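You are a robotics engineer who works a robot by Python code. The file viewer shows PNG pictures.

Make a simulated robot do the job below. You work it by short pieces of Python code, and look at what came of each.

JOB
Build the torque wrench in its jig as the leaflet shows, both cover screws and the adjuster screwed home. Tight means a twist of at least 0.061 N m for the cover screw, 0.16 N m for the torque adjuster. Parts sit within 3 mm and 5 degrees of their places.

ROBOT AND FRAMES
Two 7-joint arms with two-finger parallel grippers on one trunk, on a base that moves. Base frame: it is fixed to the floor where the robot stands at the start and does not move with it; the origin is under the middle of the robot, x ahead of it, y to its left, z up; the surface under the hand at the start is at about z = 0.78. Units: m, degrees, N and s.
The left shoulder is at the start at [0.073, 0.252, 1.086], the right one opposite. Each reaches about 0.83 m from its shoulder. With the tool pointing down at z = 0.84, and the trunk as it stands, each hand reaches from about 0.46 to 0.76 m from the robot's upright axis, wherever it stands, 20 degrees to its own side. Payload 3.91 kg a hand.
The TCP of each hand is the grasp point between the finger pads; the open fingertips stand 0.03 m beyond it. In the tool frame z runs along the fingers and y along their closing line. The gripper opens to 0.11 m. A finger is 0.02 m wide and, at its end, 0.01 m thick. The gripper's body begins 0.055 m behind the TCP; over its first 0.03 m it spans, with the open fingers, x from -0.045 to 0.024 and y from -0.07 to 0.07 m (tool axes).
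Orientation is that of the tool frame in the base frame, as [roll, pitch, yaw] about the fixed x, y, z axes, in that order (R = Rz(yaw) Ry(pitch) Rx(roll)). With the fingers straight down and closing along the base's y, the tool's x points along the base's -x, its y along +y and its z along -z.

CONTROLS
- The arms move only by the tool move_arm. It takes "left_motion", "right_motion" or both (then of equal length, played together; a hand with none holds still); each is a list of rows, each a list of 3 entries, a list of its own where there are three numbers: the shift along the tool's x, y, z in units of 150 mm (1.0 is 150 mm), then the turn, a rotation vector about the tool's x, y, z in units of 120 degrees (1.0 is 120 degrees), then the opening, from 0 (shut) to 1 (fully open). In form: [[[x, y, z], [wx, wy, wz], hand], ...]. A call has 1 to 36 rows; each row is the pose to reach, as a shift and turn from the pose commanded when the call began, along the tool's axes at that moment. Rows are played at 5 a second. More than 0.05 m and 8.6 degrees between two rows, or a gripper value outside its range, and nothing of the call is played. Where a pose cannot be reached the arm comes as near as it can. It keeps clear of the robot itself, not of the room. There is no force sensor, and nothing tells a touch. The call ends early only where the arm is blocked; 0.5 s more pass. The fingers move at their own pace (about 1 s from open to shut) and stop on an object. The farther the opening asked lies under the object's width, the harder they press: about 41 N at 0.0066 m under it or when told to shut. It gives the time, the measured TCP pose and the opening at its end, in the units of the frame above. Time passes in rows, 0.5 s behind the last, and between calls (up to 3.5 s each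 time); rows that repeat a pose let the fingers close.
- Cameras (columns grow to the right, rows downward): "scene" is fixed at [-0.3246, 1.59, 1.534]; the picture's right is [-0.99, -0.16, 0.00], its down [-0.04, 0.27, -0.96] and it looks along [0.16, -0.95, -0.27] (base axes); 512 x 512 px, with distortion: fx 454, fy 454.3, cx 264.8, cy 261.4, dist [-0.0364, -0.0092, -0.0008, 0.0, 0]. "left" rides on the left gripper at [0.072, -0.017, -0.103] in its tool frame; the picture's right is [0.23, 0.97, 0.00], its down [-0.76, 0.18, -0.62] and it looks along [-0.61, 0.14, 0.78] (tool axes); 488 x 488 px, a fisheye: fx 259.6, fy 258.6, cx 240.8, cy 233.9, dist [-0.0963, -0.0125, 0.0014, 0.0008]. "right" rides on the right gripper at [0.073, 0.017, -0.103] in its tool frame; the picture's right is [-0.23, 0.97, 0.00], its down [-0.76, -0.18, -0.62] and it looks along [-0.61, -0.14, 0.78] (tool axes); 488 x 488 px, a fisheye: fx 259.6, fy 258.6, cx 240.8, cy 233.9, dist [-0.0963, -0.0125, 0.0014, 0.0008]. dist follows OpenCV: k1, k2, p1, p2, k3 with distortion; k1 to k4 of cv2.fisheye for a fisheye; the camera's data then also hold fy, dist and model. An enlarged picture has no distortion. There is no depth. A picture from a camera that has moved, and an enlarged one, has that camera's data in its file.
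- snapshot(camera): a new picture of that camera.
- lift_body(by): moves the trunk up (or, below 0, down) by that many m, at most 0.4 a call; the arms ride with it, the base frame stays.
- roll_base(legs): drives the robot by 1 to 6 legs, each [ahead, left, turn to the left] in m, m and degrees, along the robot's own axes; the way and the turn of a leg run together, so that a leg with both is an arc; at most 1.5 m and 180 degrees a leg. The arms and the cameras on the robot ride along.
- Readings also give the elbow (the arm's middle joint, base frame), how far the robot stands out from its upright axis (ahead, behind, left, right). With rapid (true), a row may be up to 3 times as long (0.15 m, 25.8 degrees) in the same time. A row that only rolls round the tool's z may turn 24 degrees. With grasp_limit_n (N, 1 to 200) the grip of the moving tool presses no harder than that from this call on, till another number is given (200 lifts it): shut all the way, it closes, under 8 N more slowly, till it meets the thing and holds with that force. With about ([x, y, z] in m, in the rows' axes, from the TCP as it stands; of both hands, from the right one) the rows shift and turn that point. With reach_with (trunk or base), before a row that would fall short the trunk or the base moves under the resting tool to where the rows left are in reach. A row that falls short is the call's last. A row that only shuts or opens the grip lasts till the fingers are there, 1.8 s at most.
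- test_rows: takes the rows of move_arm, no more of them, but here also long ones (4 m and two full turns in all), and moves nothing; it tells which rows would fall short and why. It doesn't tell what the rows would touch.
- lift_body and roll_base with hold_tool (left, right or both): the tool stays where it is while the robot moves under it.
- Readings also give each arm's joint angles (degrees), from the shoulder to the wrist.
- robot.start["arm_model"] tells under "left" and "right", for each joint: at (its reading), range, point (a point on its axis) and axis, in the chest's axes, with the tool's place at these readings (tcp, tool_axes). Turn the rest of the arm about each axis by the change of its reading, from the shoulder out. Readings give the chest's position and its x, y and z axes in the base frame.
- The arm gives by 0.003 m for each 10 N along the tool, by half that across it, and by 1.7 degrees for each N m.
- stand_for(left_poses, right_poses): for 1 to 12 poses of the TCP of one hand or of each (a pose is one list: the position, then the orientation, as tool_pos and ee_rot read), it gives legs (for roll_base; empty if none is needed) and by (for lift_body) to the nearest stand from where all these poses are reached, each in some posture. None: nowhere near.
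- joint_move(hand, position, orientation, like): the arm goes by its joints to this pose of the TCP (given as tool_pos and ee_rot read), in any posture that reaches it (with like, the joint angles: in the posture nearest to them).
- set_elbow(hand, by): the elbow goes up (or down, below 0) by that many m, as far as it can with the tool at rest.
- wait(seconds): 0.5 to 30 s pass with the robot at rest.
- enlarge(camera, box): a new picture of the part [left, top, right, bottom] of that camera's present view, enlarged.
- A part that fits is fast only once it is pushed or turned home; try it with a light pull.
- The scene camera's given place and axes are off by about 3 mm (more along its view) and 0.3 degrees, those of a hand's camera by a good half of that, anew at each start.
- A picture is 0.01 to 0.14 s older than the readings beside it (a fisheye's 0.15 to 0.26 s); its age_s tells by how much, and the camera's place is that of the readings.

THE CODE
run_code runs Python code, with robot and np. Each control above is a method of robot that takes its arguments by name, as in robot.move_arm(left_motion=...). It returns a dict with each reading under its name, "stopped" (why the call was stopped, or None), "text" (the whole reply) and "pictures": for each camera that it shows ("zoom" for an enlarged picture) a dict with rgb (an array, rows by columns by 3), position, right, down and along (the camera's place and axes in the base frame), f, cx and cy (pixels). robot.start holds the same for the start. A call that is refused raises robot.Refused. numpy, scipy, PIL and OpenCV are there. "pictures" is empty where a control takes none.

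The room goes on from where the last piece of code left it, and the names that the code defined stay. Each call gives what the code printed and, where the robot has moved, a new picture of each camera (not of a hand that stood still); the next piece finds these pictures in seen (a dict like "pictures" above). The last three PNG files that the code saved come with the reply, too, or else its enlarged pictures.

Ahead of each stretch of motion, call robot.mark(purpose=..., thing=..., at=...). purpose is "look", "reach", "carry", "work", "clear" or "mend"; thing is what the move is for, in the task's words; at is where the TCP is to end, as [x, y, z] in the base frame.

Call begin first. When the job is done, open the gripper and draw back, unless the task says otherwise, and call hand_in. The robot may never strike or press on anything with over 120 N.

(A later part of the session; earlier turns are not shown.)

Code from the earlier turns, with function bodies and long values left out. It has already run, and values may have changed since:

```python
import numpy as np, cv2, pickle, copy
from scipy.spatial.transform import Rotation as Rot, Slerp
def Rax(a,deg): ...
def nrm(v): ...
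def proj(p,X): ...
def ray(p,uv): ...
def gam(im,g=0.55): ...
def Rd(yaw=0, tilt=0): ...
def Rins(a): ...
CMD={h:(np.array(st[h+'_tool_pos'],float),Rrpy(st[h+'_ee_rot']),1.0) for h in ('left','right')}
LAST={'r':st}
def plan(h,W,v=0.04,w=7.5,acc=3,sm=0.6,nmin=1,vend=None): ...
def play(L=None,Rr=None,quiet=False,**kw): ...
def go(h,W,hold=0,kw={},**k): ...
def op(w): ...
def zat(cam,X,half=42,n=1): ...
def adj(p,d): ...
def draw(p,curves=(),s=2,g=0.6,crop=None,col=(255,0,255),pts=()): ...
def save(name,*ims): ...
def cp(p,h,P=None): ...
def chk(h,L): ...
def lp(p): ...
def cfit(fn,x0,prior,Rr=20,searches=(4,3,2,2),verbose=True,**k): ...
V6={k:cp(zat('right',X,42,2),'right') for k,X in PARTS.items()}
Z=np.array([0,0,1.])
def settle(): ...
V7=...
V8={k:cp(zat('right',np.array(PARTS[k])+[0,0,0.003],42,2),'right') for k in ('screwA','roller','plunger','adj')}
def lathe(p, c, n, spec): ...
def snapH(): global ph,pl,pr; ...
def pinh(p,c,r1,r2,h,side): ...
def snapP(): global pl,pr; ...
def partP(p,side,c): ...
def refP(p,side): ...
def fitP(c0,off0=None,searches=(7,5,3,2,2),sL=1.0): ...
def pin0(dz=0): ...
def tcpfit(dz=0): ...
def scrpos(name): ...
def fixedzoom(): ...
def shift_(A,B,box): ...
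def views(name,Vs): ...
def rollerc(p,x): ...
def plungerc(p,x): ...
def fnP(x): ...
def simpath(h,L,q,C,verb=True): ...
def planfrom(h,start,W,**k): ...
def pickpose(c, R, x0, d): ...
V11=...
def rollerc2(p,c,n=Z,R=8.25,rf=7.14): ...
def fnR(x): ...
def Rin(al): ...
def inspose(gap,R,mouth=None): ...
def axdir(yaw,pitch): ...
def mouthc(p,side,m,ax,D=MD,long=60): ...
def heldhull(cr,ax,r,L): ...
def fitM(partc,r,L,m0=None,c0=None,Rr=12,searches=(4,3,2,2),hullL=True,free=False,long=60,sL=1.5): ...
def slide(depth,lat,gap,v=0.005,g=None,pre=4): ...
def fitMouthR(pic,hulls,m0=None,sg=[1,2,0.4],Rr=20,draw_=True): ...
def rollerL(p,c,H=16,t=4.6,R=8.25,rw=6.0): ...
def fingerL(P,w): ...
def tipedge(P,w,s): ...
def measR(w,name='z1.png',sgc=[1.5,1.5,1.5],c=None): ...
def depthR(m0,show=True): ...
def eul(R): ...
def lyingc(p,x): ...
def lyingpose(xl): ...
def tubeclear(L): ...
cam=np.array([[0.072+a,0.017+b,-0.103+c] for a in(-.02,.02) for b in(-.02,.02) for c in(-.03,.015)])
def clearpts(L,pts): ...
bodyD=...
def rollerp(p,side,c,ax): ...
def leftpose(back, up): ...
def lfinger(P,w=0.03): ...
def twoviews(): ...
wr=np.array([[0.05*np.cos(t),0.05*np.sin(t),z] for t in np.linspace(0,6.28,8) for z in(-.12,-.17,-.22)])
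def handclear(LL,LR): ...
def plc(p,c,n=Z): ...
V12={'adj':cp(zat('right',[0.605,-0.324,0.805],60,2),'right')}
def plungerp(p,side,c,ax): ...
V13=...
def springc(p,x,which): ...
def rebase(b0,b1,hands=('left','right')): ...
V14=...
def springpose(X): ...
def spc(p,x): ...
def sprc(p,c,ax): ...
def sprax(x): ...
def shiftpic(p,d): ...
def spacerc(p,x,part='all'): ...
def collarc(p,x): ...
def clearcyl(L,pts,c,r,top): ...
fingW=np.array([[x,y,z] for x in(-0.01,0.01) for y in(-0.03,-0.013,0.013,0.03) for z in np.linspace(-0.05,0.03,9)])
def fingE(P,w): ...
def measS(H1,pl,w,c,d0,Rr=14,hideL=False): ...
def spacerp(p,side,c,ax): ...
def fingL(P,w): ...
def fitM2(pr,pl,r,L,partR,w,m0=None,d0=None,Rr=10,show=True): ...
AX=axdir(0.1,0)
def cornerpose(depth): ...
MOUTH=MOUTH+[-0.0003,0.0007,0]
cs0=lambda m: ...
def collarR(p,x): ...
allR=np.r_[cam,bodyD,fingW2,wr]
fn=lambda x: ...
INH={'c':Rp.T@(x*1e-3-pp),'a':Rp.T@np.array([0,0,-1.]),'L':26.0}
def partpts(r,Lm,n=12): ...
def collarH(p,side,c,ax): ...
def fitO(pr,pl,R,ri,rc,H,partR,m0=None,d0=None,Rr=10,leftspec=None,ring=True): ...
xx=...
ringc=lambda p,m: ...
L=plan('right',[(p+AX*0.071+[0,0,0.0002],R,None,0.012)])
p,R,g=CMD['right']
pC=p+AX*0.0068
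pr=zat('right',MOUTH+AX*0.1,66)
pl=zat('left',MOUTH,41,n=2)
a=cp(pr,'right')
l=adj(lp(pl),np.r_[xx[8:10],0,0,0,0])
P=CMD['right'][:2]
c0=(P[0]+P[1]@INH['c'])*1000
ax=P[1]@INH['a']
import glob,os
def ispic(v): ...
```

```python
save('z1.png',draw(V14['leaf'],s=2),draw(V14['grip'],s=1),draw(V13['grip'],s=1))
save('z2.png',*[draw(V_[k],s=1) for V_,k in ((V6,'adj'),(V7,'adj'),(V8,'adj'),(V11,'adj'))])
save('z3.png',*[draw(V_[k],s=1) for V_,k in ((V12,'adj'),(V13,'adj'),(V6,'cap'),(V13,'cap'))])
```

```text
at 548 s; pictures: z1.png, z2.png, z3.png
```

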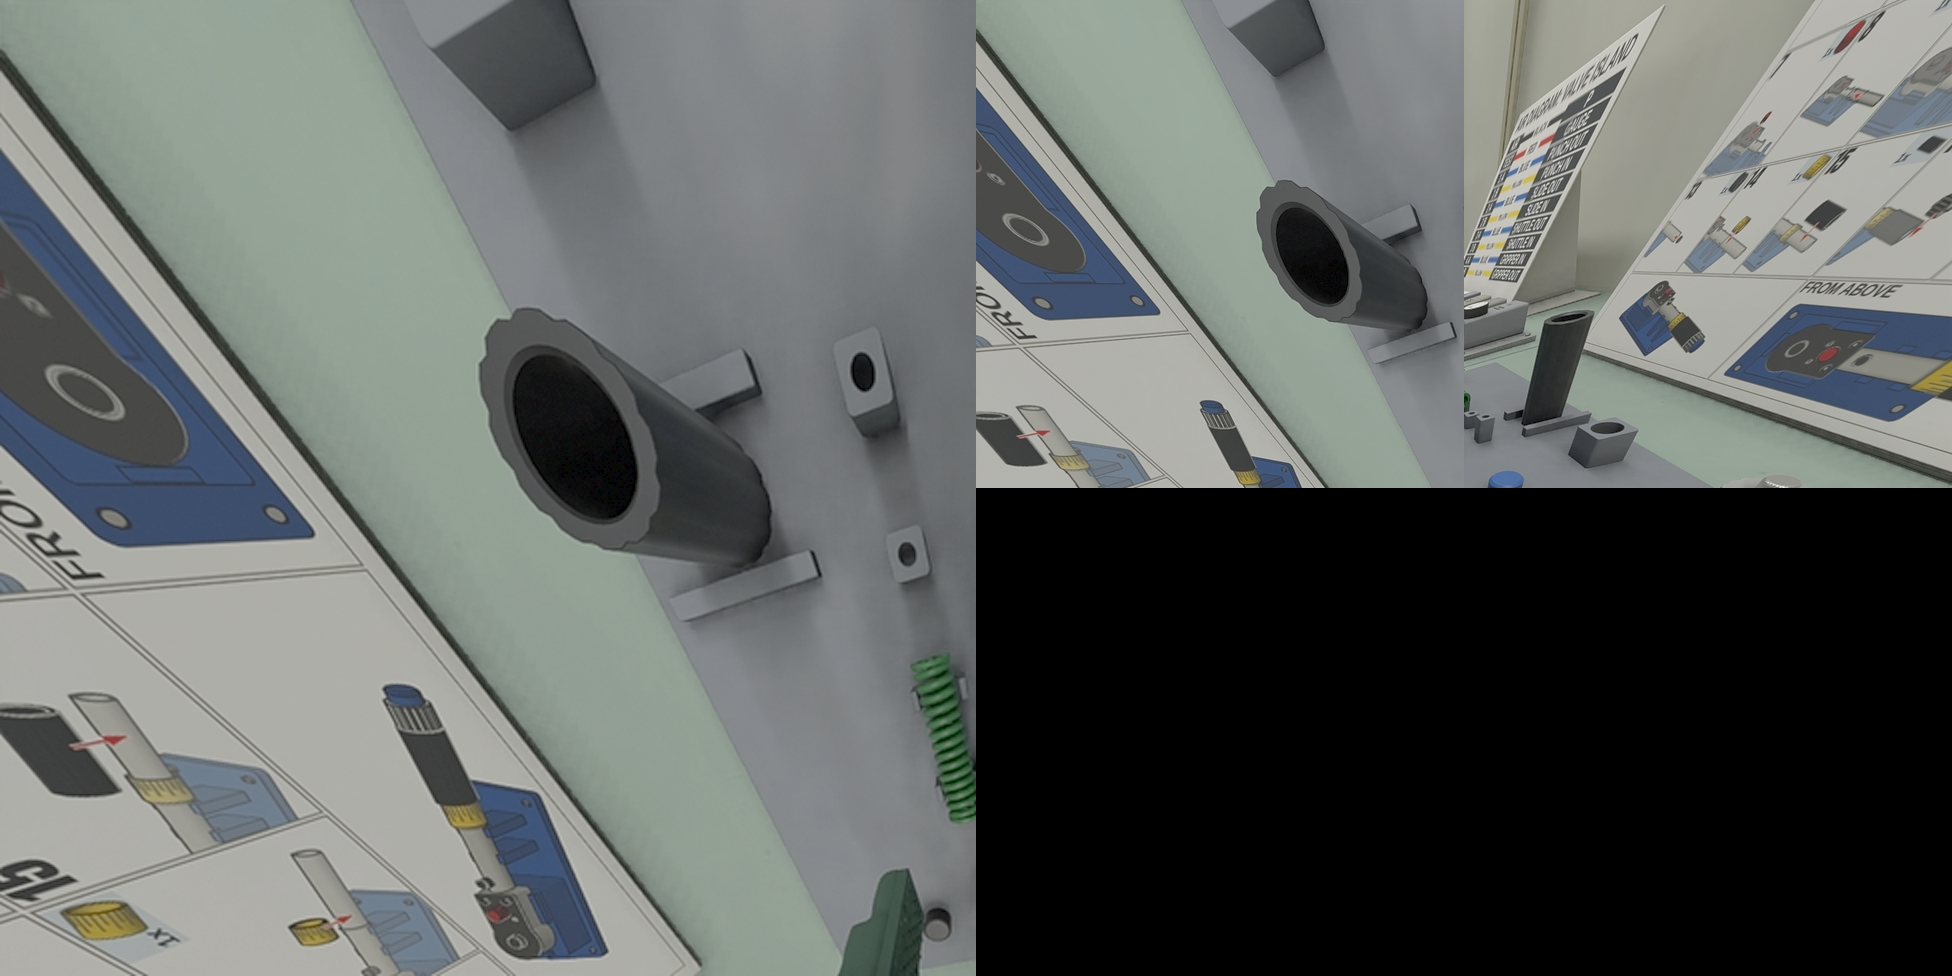

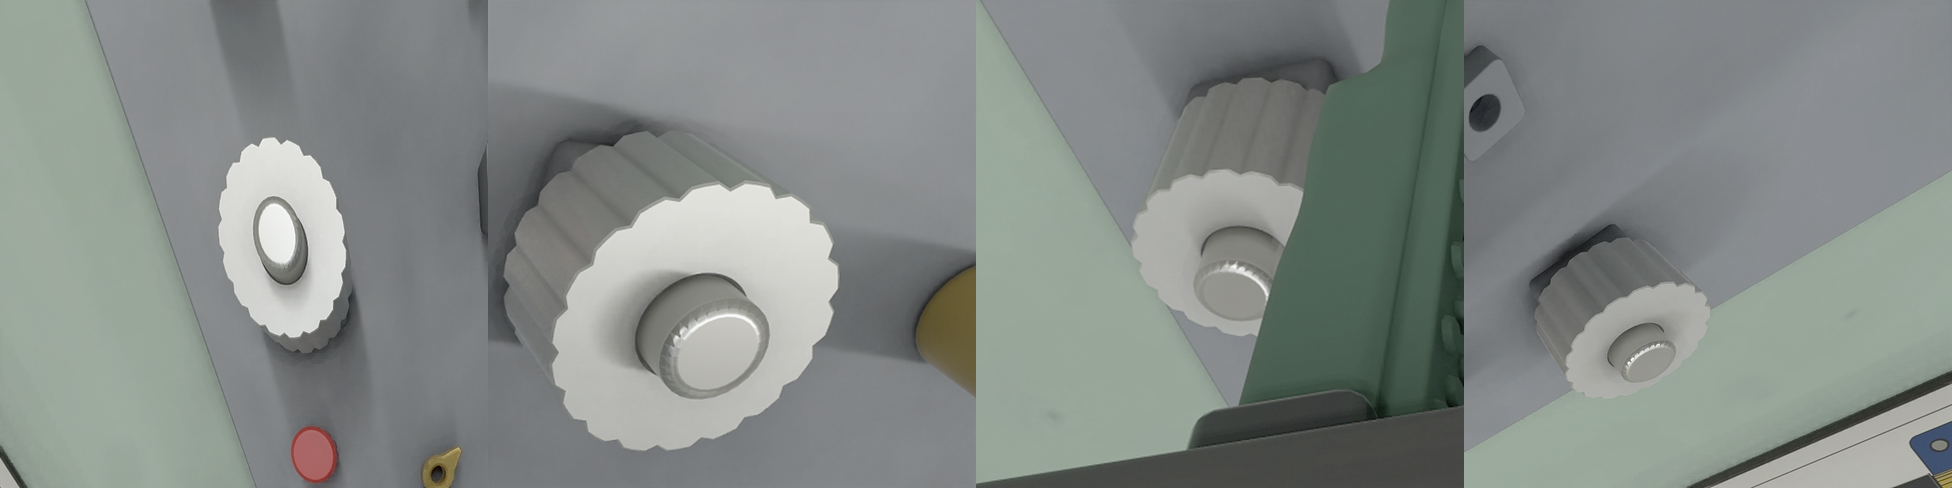

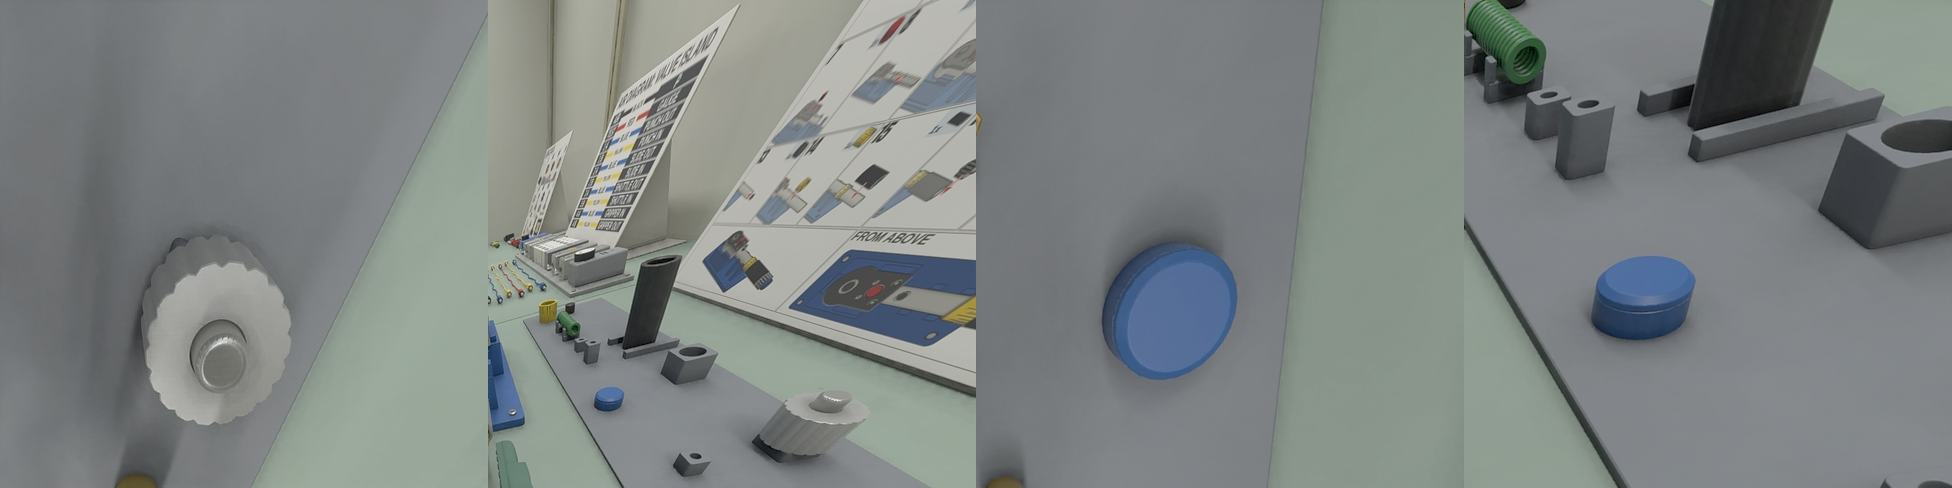

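```python
def tprof(pic,s0,s1,r=13.75,n=200,angs=(-25,-15,15,25),P=None):
    # colour profile along the tube direction, in the hand's frame (s: mm from the held part's rear face)
    a=cp(pic,'right',P); P=CMD['right'][:2] if P is None else P; c0=(P[0]+P[1]@INH['c']); ax=P[1]@INH['a']; up=nrm(Z-ax*(Z@ax)); s=np.linspace(s0,s1,n); out=[]
    for an in angs:
        X=c0+np.outer(s*1e-3,ax)+Rax(ax,an)@up*r*1e-3; uv=proj(a,X).astype(np.float32)
        out.append(cv2.remap(a['rgb'].astype(np.float32),uv[None,:,0],uv[None,:,1],cv2.INTER_LINEAR)[0])
    return s,np.mean(out,0)
prA=zat('right',MOUTH+AX*0.11,42,n=3); PA=CMD['right'][:2]
p,R,g=CMD['right']
go('right',[(pC-AX*0.0012+[0,0,0.0002],R,None,0.002)],sm=0.2); settle()
prB=zat('right',MOUTH+AX*0.11,42,n=3); PB=CMD['right'][:2]
def warp_to(pic,P,ref,Pref):
    a=cp(pic,'right',Pref); b=cp(ref,'right',Pref); H,W=b['rgb'].shape[:2]; uv=np.stack(np.meshgrid(np.arange(W),np.arange(H)),-1).astype(float)
    X=b['position']+ray(b,uv); m=proj(a,X).astype(np.float32); return cv2.remap(a['rgb'],m[...,0],m[...,1],cv2.INTER_CUBIC)
A_=prA['rgb']; B_=warp_to(prB,PB,prA,PA)
save('a.png',gam(cv2.resize(A_,None,fx=2,fy=2),.6),gam(cv2.resize(B_,None,fx=2,fy=2),.6))
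```

```text
right t=549.1 [ 0.3901 -0.2357  0.8579] [179.3, -49.7, 90.6] err mm [-0.6 -0.1 -1.4] deg [-0.3  -0.45 -0.04] w 0.0294 q [ 84  78 -70 124 119 -50 116]
at 550 s; pictures: scene, a.png
```

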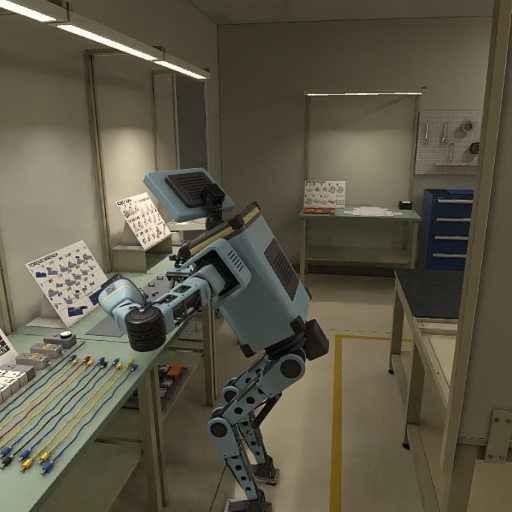

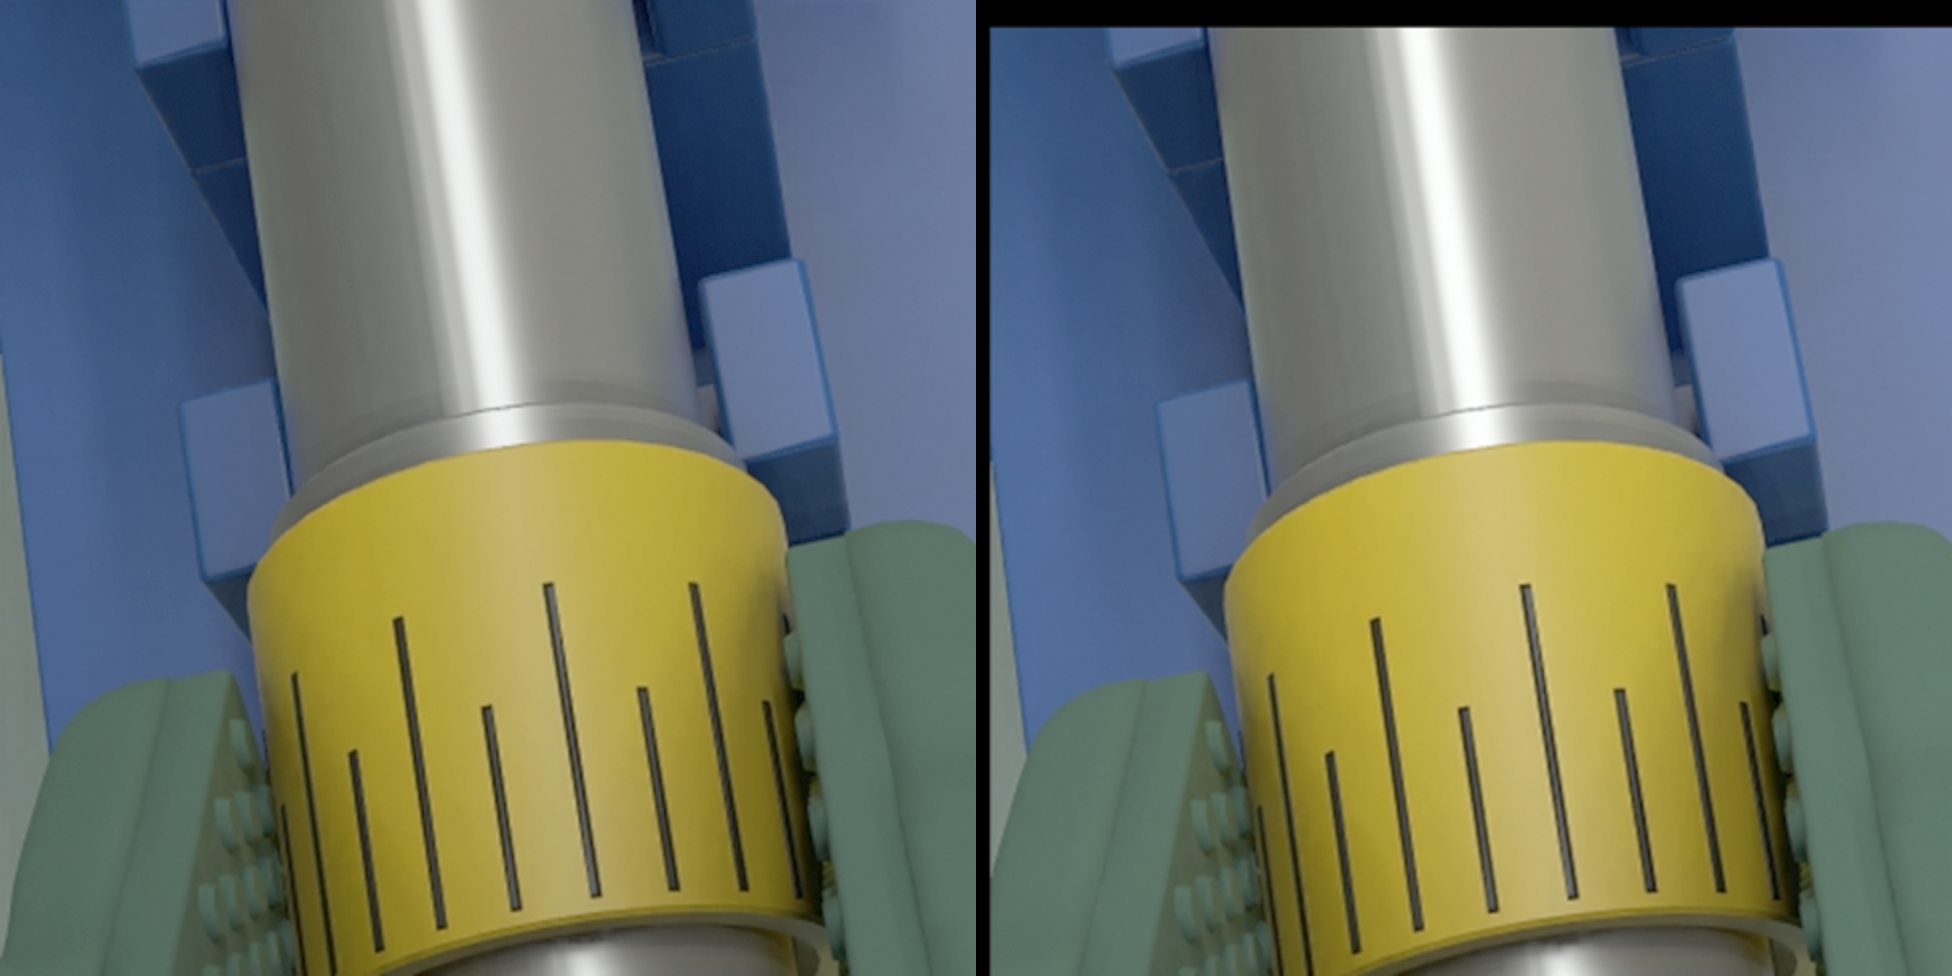

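```python
go('right',[(pC-AX*0.0021+[0,0,0.0004],R,None,0.002)],sm=0.2); settle()
prB=zat('right',MOUTH+AX*0.11,42,n=3); PB=CMD['right'][:2]
B_=warp_to(prB,PB,prA,PA)
save('a.png',gam(cv2.resize(A_,None,fx=2,fy=2),.6),gam(cv2.resize(B_,None,fx=2,fy=2),.6))
```

```text
right t=550.1 [ 0.3899 -0.2357  0.8579] [179.3, -49.7, 90.5] err mm [-0.8  0.8 -1.6] deg [-0.3  -0.45 -0.14] w 0.0294 q [ 84  78 -70 124 119 -50 116]
at 551 s; pictures: scene, a.png
```

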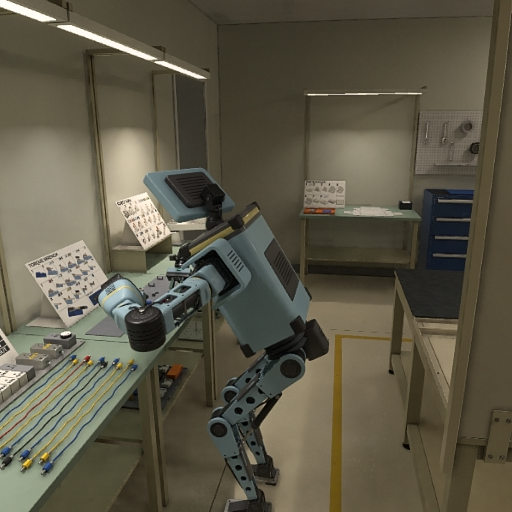

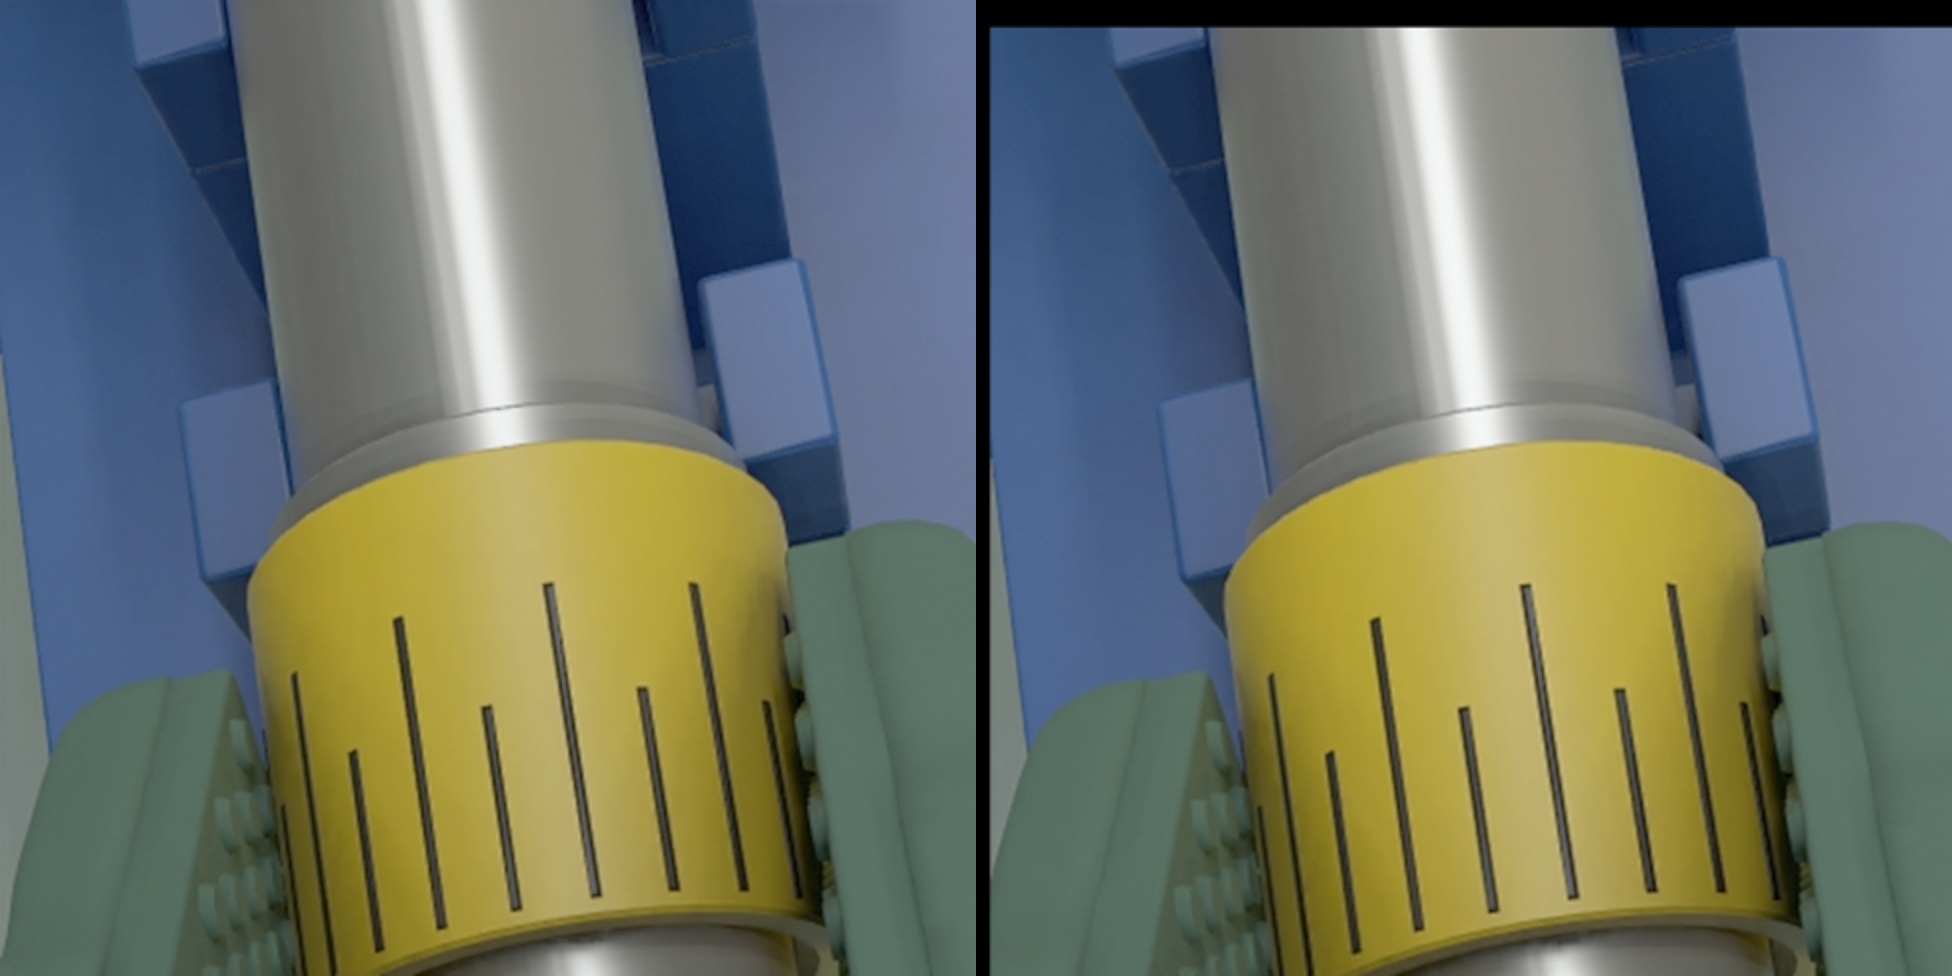

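```python
GS=np.array([0.601,-0.114,0.83])
V16={'grip':cp(zat('right',GS,60,n=2),'right'),'lgrip':adj(lp(zat('left',GS,50,n=2)),np.r_[2.1,0.9,0,0,0,0]),'cap':cp(zat('right',[0.522,-0.228,0.79],42,n=2),'right')}
def gripc(p,x):
    c=x[:3];R,ri,H,rc=x[3:7]
    return lathe(p,c,Z,[('full',0,R,40),('full',0,rc,32),('sil',2,R,H-10)])
XG=np.array([601,-114,865,18.5,12.33,81,13.3])
ps_=[V14['grip'],V16['grip'],V16['lgrip'],V13['grip']]
save('a.png',*[draw(p,gripc(p,XG),s=1) for p in ps_])
save('z1.png',*[draw(p,gripc(p,XG),s=2,g=0.45) for p in ps_[:2]])
```

```text
at 551 s; pictures: a.png, z1.png
```

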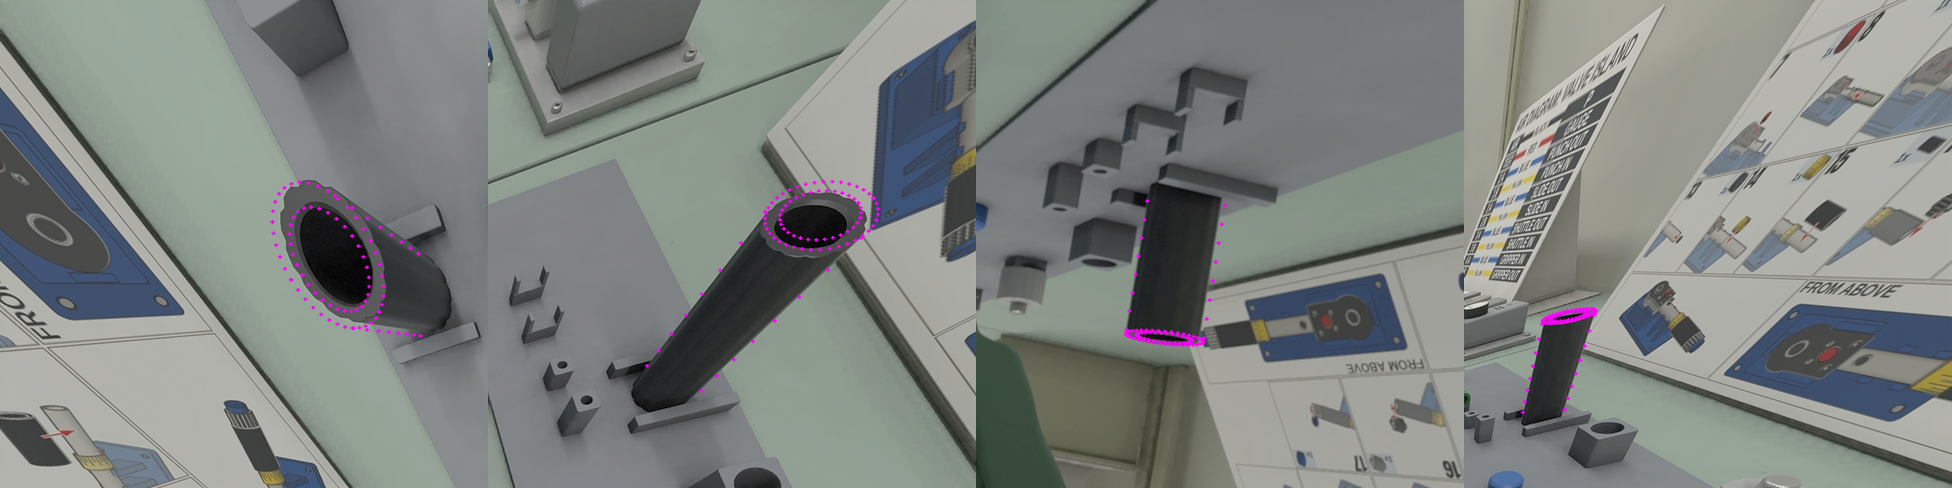

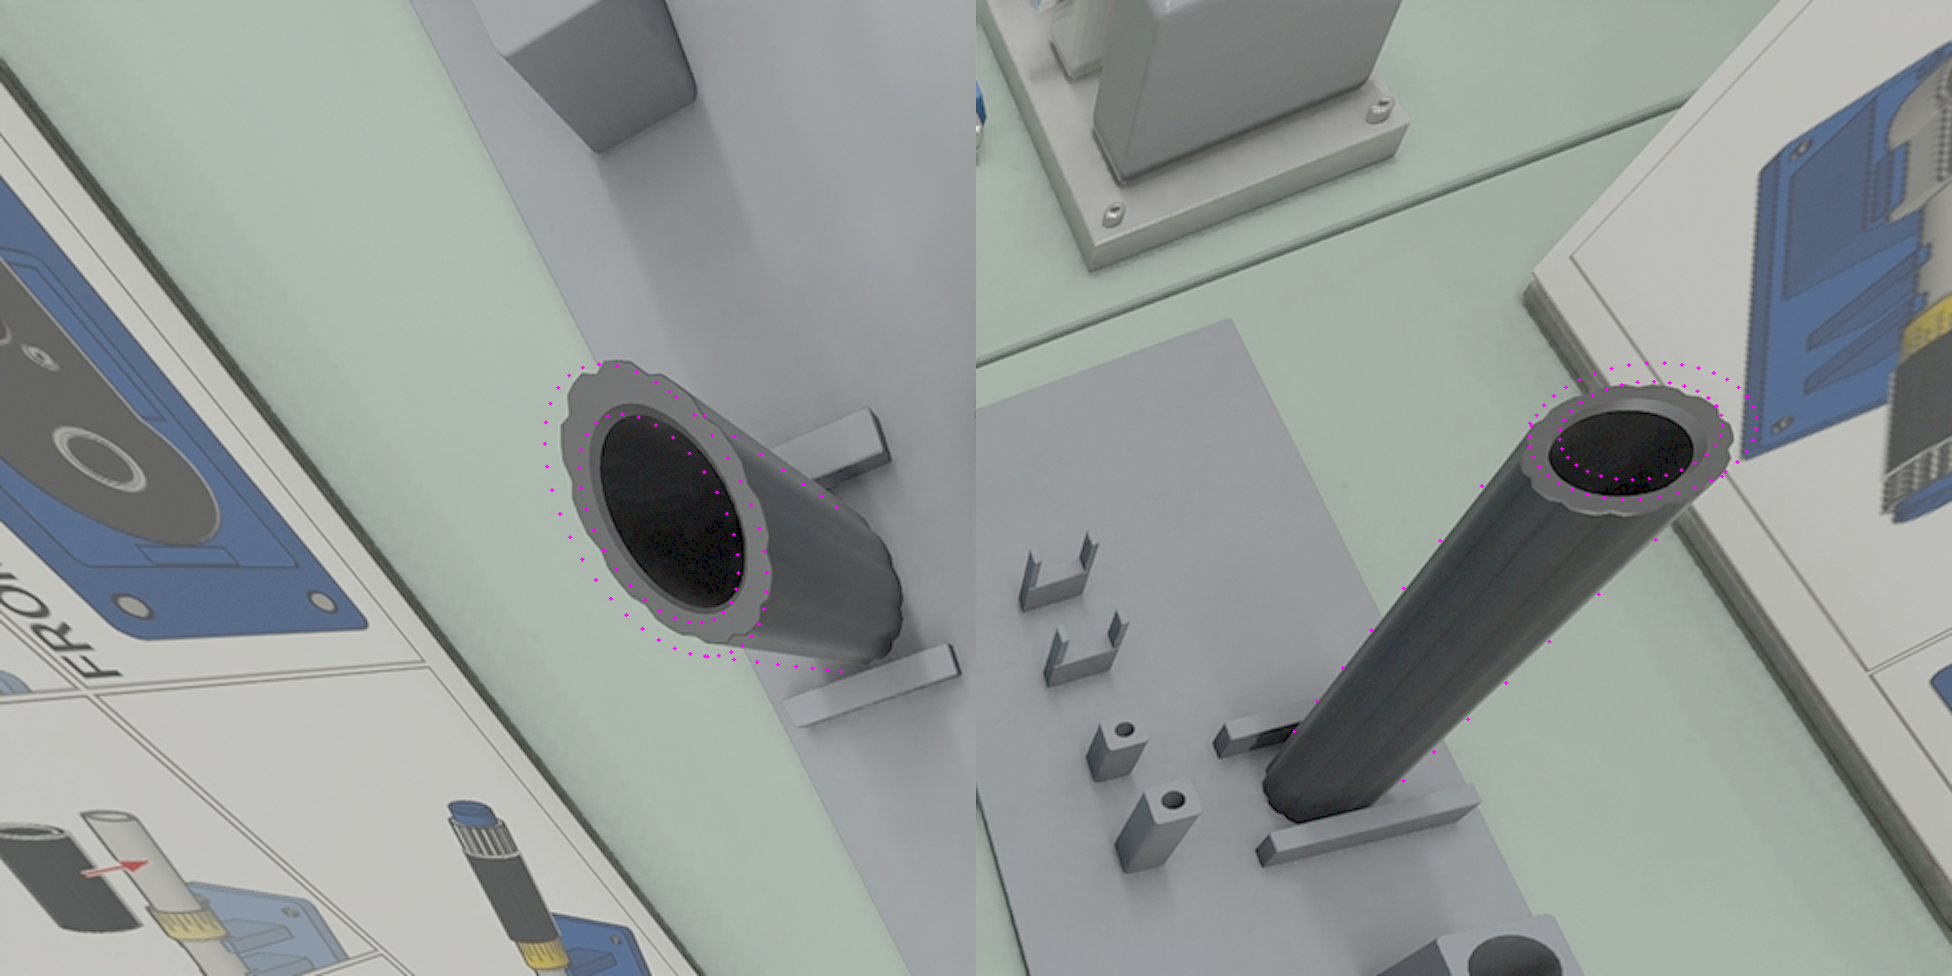

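```python
def gripc(p,x):
    c=x[:3];R,ri,H,rc=x[3:7]
    return lathe(p,c,Z,[('full',0,R-0.3,40),('full',0,rc,32),('far',rc-ri,ri,70),('sil',2,R-0.2,H-12)])
ps_=[V14['grip'],V16['grip'],V16['lgrip'],V13['grip']]
x0=np.r_[600.5,-114,864.5,17.3,12.33,80,13.3,np.zeros(9)]
def fn(x):
    o=[]
    for i,p in enumerate(ps_):
        q=p if i==0 else adj(p,np.r_[x[7+3*(i-1):10+3*(i-1)],0,0,0])
        o.append((q,gripc(q,x[:7]) if i<2 else lathe(q,x[:3],Z,[('sil',2,x[3]-0.2,60),('near',0,x[3]-0.3,60)])))
    return o
x=cfit(fn,x0,lambda y:(y-x0)/np.r_[3,3,1,1,0.1,1,0.3,np.ones(9)*1.5],Rr=14)
o=fn(x); save('z1.png',*[draw(p,c,s=2,g=0.45) for p,c in o[:2]]); save('a.png',*[draw(p,c,s=2,g=0.45) for p,c in o[2:]])
```

```text
shifts [array([ 3., -3.]), array([-5.,  7.]), array([-2.,  1.]), array([0., 1.])]
fit [ 598.65 -114.84  864.41   17.86   12.26   80.     13.24   -0.56   -0.92   -0.32   -1.44   -0.84   -0.15   -1.44    0.56    1.71] 
 sd [0.32 0.2  0.58 0.09 0.07 1.   0.08 0.85 0.92 0.57 0.74 0.54 1.41 0.94 1.17 1.1 ] medres 0.12
at 551 s; pictures: z1.png, a.png
```

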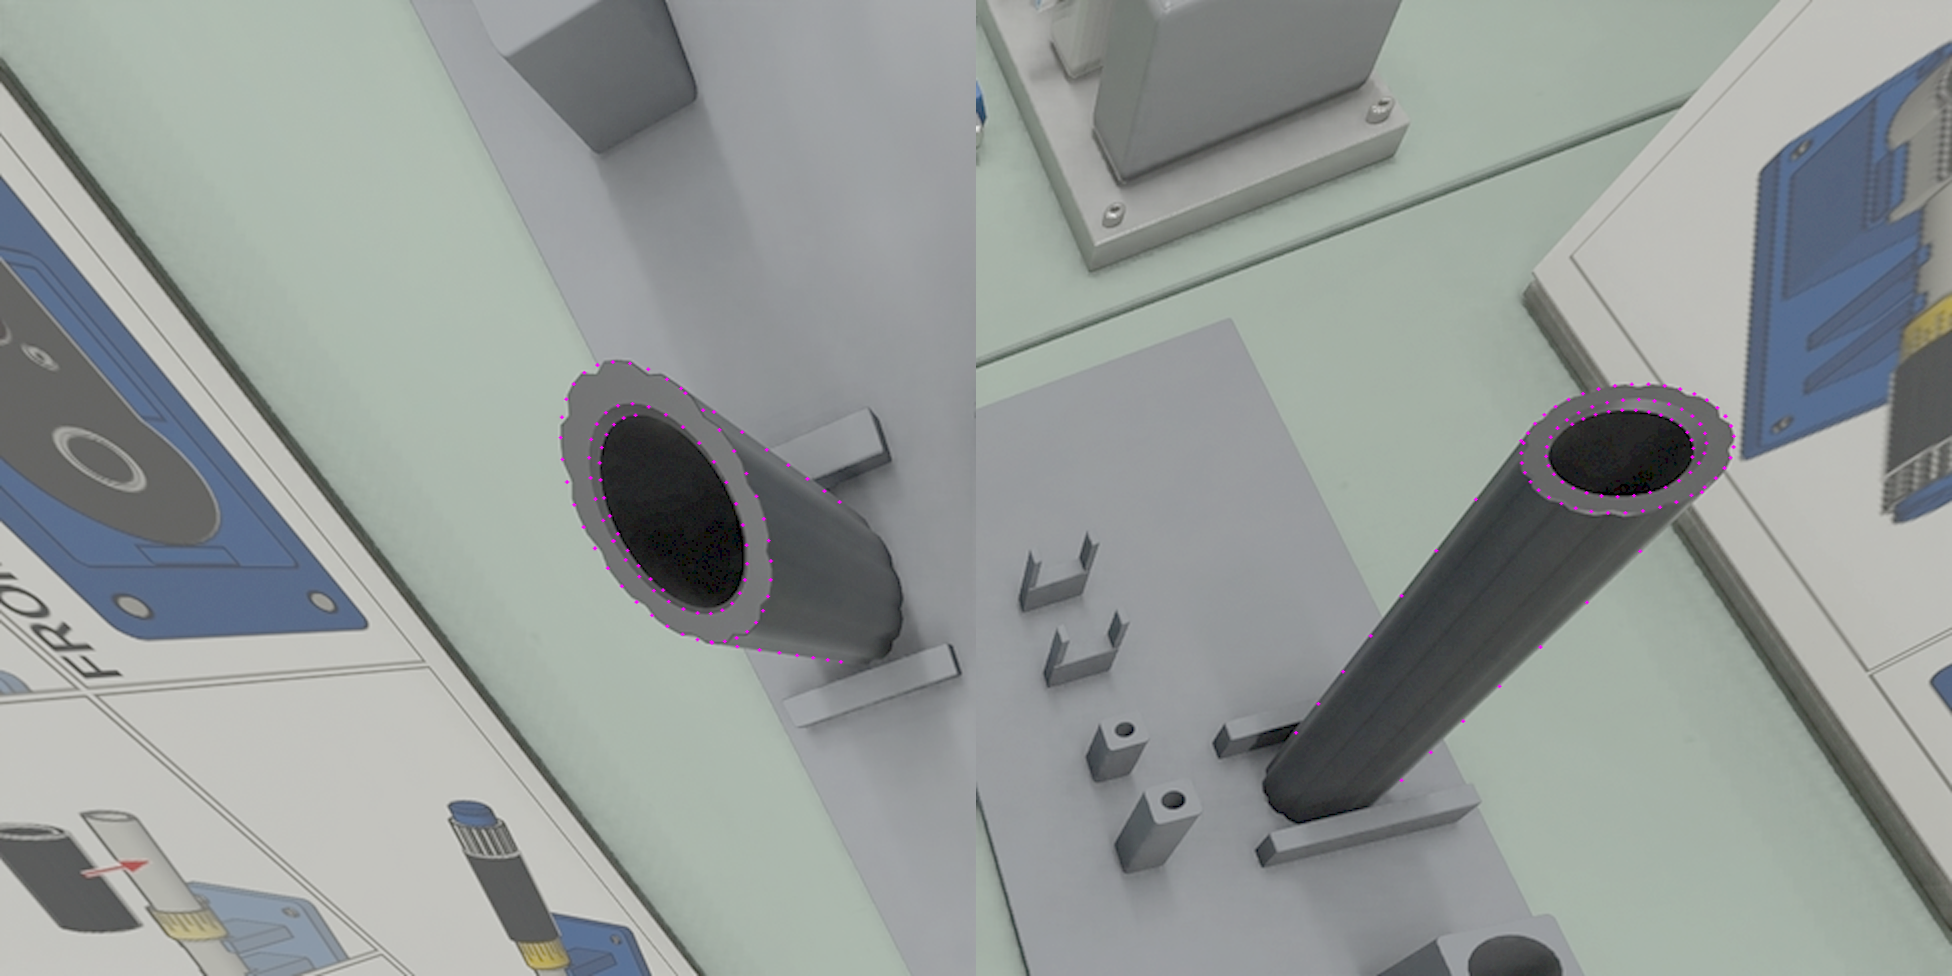

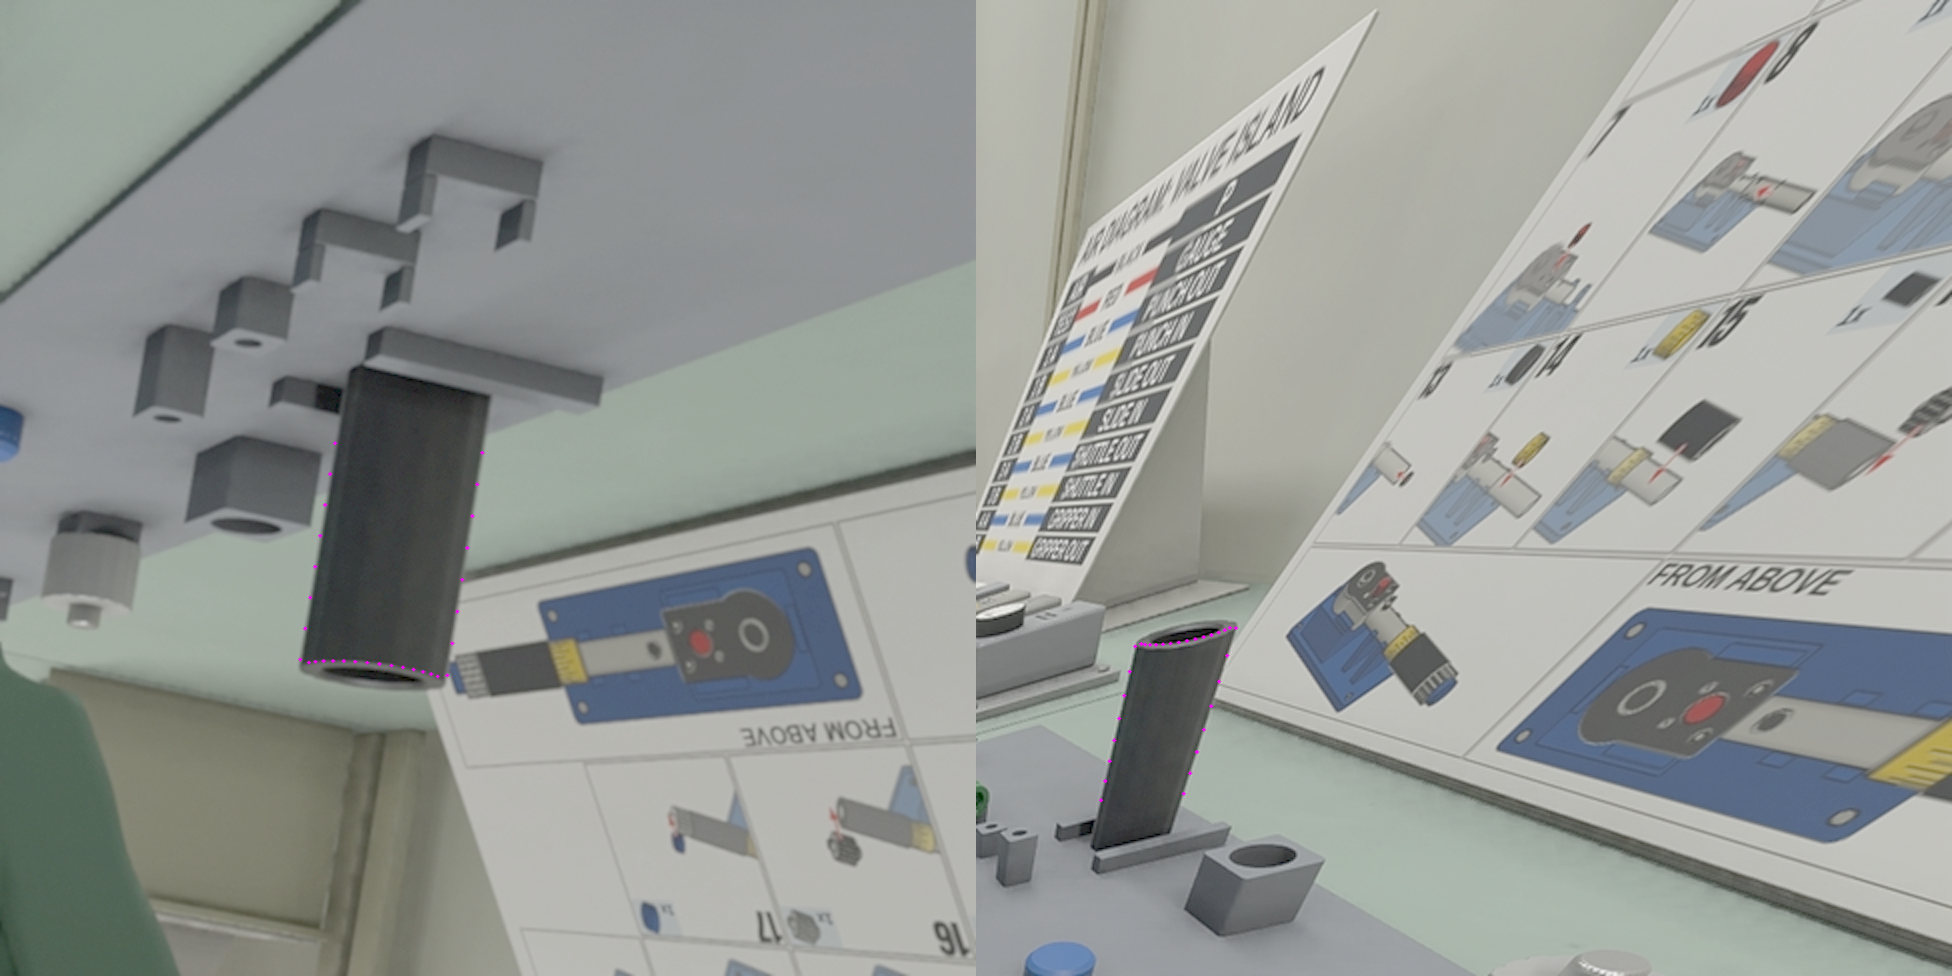

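```python
XG=x[:7].copy()
print([ (k,v) for k,v in LAST['r'].items() if k not in ('pictures','text')])
print([ (j['range']) for j in robot.start['arm_model']['right']['joints']] if 'joints' in robot.start['arm_model']['right'] else robot.start['arm_model']['right'])
for n_ in ['body','bodyD','cam','wr','fingW']: v=globals()[n_]; print(n_,v.shape,v.min(0),v.max(0))
```

```text
[('stopped', None), ('clock', 550.6), ('left_tool_pos', [0.3705, 0.1845, 0.9388]), ('left_ee_rot', [-179.6, 49.9, 90.4]), ('left_gripper_width', 0.0301), ('left_joint angles', [84.7, 76.0, -55.7, 133.5, 115.8, -55.4, -43.9]), ('left_elbow', [0.1696, 0.5647, 1.0382]), ('right_tool_pos', [0.3898, -0.2357, 0.8579]), ('right_ee_rot', [179.3, -49.7, 90.5]), ('right_gripper_width', 0.0294), ('right_joint angles', [84.1, 77.7, -69.9, 123.7, 118.7, -50.1, 116.0]), ('right_elbow', [0.1567, -0.5768, 1.0379]), ('trunk travel left (down, up)', [-0.353, 0.161]), ('robot x, y, heading', [0.0007, -0.0011, -0.1]), ('stands out', [0.447, 0.306, 0.641, 0.642]), ('chest position', [0.056, -0.0043, 1.0972]), ('chest axes', [[0.86, -0.0013, -0.5103], [0.0016, 1.0, 0.0], [0.5103, -0.0008, 0.86]])]
{'at': [36.38, 117.98, 22.87, 112.59, 127.57, -102.63, 31.27], 'range': [[-66.0, 170.0], [-23.0, 147.0], [-147.0, 147.0], [2.0, 144.0], [-164.0, 164.0], [-115.0, 115.0], [-172.0, 172.0]], 'point': [[0.02, -0.182, 0.0], [0.02, -0.252, 0.0], [-0.0078, -0.3402, 0.0377], [-0.0565, -0.5404, 0.1504], [0.0014, -0.5129, 0.2307], [0.1275, -0.4069, 0.3591], [0.1557, -0.407, 0.3119]], 'axis': [[0.0, -1.0, 0.0], [-0.8051, 0.0, -0.5931], [-0.2782, -0.8831, 0.3777], [-0.7956, 0.4322, 0.4245], [0.6038, 0.5076, 0.6146], [0.4453, -0.8543, 0.2682], [0.5131, -0.0019, -0.8583]], 'slides': [False, False, False, False, False, False, False], 'tcp':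 [0.225, -0.4072, 0.1961], 'tool_axes': [[-0.8583, -0.0009, -0.5131], [0.0002, 1.0, -0.0021], [0.5131, -0.0019, -0.8583]]}
body (11, 3) [-0.05 -0.07 -0.15] [ 0.09   0.07  -0.055]
bodyD (64, 3) [-0.045 -0.07  -0.085] [ 0.024  0.07  -0.055]
cam (8, 3) [ 0.052 -0.003 -0.133] [ 0.092  0.037 -0.088]
wr (24, 3) [-0.0451 -0.0487 -0.22  ] [ 0.05    0.0488 -0.12  ]
fingW (72, 3) [-0.01 -0.03 -0.05] [0.01 0.03 0.03]
at 551 s; pictures: none, as the robot has not moved
```

```python
def state(r=None):
    r=r or LAST['r']; C=np.eye(4); C[:3,:3]=np.array(r['chest axes']).T; C[:3,3]=r['chest position']; return C,np.array(r['right_joint angles']),np.array(r['left_joint angles'])
C,qR,qL=state()
p,R,g=CMD['right']
def sleevepaths(yaw,tilt,x0,d,verb=True):
    Rp=Rd(yaw,tilt); pp=pickpose(XG[:3]*1e-3,Rp,x0,d); hov=pp+[0,0,d*1e-3+0.018]
    Rm=Slerp([0,1],Rot.from_matrix([R,Rp]))
    W=[(p-R[:,2]*0.012+[0,0,0.025],R,op(0.044),0.025),(np.array([0.46,-0.215,0.945]),Rm(0.35).as_matrix(),op(0.05)),(hov+[-0.02,-0.012,0.02],Rm(0.9).as_matrix(),op(0.052)),(hov,Rp,op(0.052),0.02)]
    L1=planfrom('right',(p,R,op(0.042)),W,w=8)
    q=simpath('right',L1,qR,C,verb)
    return Rp,pp,L1,q
for yaw,tilt in [(-30,12),(-60,12),(-90,12),(-30,25),(-50,25),(-70,25),(-20,40),(-40,40)]:
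    print(yaw,tilt); Rp,pp,L1,q=sleevepaths(yaw,tilt,4,28); print('  n',len(L1),'rot',np.degrees(Rot.from_matrix(R.T@Rp).magnitude()).round(0),np.degrees(Rot.from_matrix(Rins(tilt).T@Rp).magnitude()).round(0))
```

```text
-30 12
  q [127.  21. -97.  84.  84. -86.  93.] minmargin 20 maxerr 0.0000 elbow [ 0.392 -0.351  1.117] wrist [ 0.562 -0.094  1.098] sum|dq| [43. 58. 40. 40. 37. 38. 36.]
  n 16 rot 84.0 104.0
-60 12
  q [ 129.   17. -100.   78.   89.  -90.  120.] minmargin 20 maxerr 0.0000 elbow [ 0.397 -0.327  1.126] wrist [ 0.578 -0.079  1.098] sum|dq| [45. 62. 41. 46. 32. 40. 30.]
  n 14 rot 68.0 94.0
-90 12
  q [ 130.   14. -104.   71.   96.  -92.  145.] minmargin 20 maxerr 0.0000 elbow [ 0.4   -0.306  1.133] wrist [ 0.599 -0.073  1.098] sum|dq| [46. 66. 43. 54. 26. 41. 39.]
  n 13 rot 62.0 90.0
-30 25
  q [ 128.   21. -100.   93.   72.  -87.  103.] minmargin 20 maxerr 0.0000 elbow [ 0.392 -0.348  1.121] wrist [ 0.521 -0.07   1.083] sum|dq| [45. 58. 42. 32. 49. 37. 30.]
  n 17 rot 93.0 104.0
-50 25
  q [ 130.   15. -104.   85.   78.  -91.  119.] minmargin 20 maxerr 0.0000 elbow [ 0.398 -0.315  1.135] wrist [ 0.541 -0.046  1.083] sum|dq| [47. 64. 45. 40. 43. 40. 28.]
  n 16 rot 84.0 97.0
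-70 25
  q [ 132.   10. -108.   75.   87.  -95.  133.] minmargin 20 maxerr 0.0000 elbow [ 0.401 -0.284  1.142] wrist [ 0.568 -0.031  1.083] sum|dq| [49. 70. 48. 49. 34. 44. 34.]
  n 15 rot 77.0 92.0
-20 40
  q [ 125.   23. -101.  104.   53.  -89.  105.] minmargin 20 maxerr 0.0000 elbow [ 0.389 -0.361  1.107] wrist [ 0.469 -0.068  1.053] sum|dq| [45. 56. 43. 20. 69. 38. 28.]
  n 19 rot 109.0 109.0
-40 40
  q [ 130.   14. -108.   94.   64.  -94.  121.] minmargin 20 maxerr 0.0000 elbow [ 0.399 -0.309  1.134] wrist [ 0.493 -0.026  1.053] sum|dq| [49. 65. 49. 31. 57. 43. 26.]
  n 18 rot 100.0 100.0
at 551 s; pictures: none, as the robot has not moved
```

```python
TG=25
Rp,pp,L1,q=sleevepaths(-60,TG,5,28)
L=[(p+AX*0.0006-[0,0,0.0004],R,op(0.038)),(p+AX*0.0006-R[:,2]*0.0005,R,op(0.042))]+L1
print(chk('right',L)); 
tube=lambda L,pts:np.array([np.min(np.hypot(np.hypot((p+pts@R.T)[:,0]-MOUTH[0],(p+pts@R.T)[:,2]-MOUTH[2]).clip(0.012)-0.012,np.maximum(MOUTH[1]-(p+pts@R.T)[:,1],0)+np.maximum((p+pts@R.T)[:,1]+0.06,0))) for p,R,g in L]).__mul__(1000).round(0)
print('body-tube',tube(L,np.r_[bodyD,cam,wr]),'fing',tube(L,fingW)); print('left',handclear([CMD['left']],L).min())
print('sleeve',[clearcyl([l],allR,XG[:2]*1e-3,0.018,0.865) for l in L]); print(np.array([l[0] for l in L]).round(3))
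```

```text
q [ 131.   12. -106.   80.   82.  -93.  126.] minmargin 20 maxerr 0.0000 elbow [ 0.4   -0.3    1.139] wrist [ 0.554 -0.038  1.084] sum|dq| [48. 67. 47. 44. 39. 42. 30.]
every row is in reach
body-tube [ 11.  11.  15.  26.  45.  68.  90. 109. 124. 135. 145. 147. 151. 155. 154. 153. 152.] fing [  0.   0.   1.   4.  15.  28.  42.  61.  76.  89. 103. 119. 137. 154. 165. 170. 172.]
left 199.0
sleeve [174, 174, 175, 176, 173, 158, 142, 126, 107, 84, 63, 46, 39, 33, 24, 18, 16]
[[ 0.391 -0.236  0.859]
 [ 0.391 -0.236  0.86 ]
 [ 0.391 -0.238  0.863]
 [ 0.391 -0.24   0.875]
 [ 0.397 -0.242  0.892]
 [ 0.413 -0.236  0.909]
 [ 0.432 -0.227  0.924]
 [ 0.452 -0.218  0.937]
 [ 0.472 -0.204  0.943]
 [ 0.493 -0.188  0.941]
 [ 0.514 -0.17   0.939]
 [ 0.534 -0.153  0.936]
 [ 0.555 -0.136  0.934]
 [ 0.574 -0.121  0.929]
 [ 0.586 -0.113  0.92 ]
 [ 0.592 -0.109  0.914]
 [ 0.595 -0.108  0.912]]
at 551 s; pictures: scene
```

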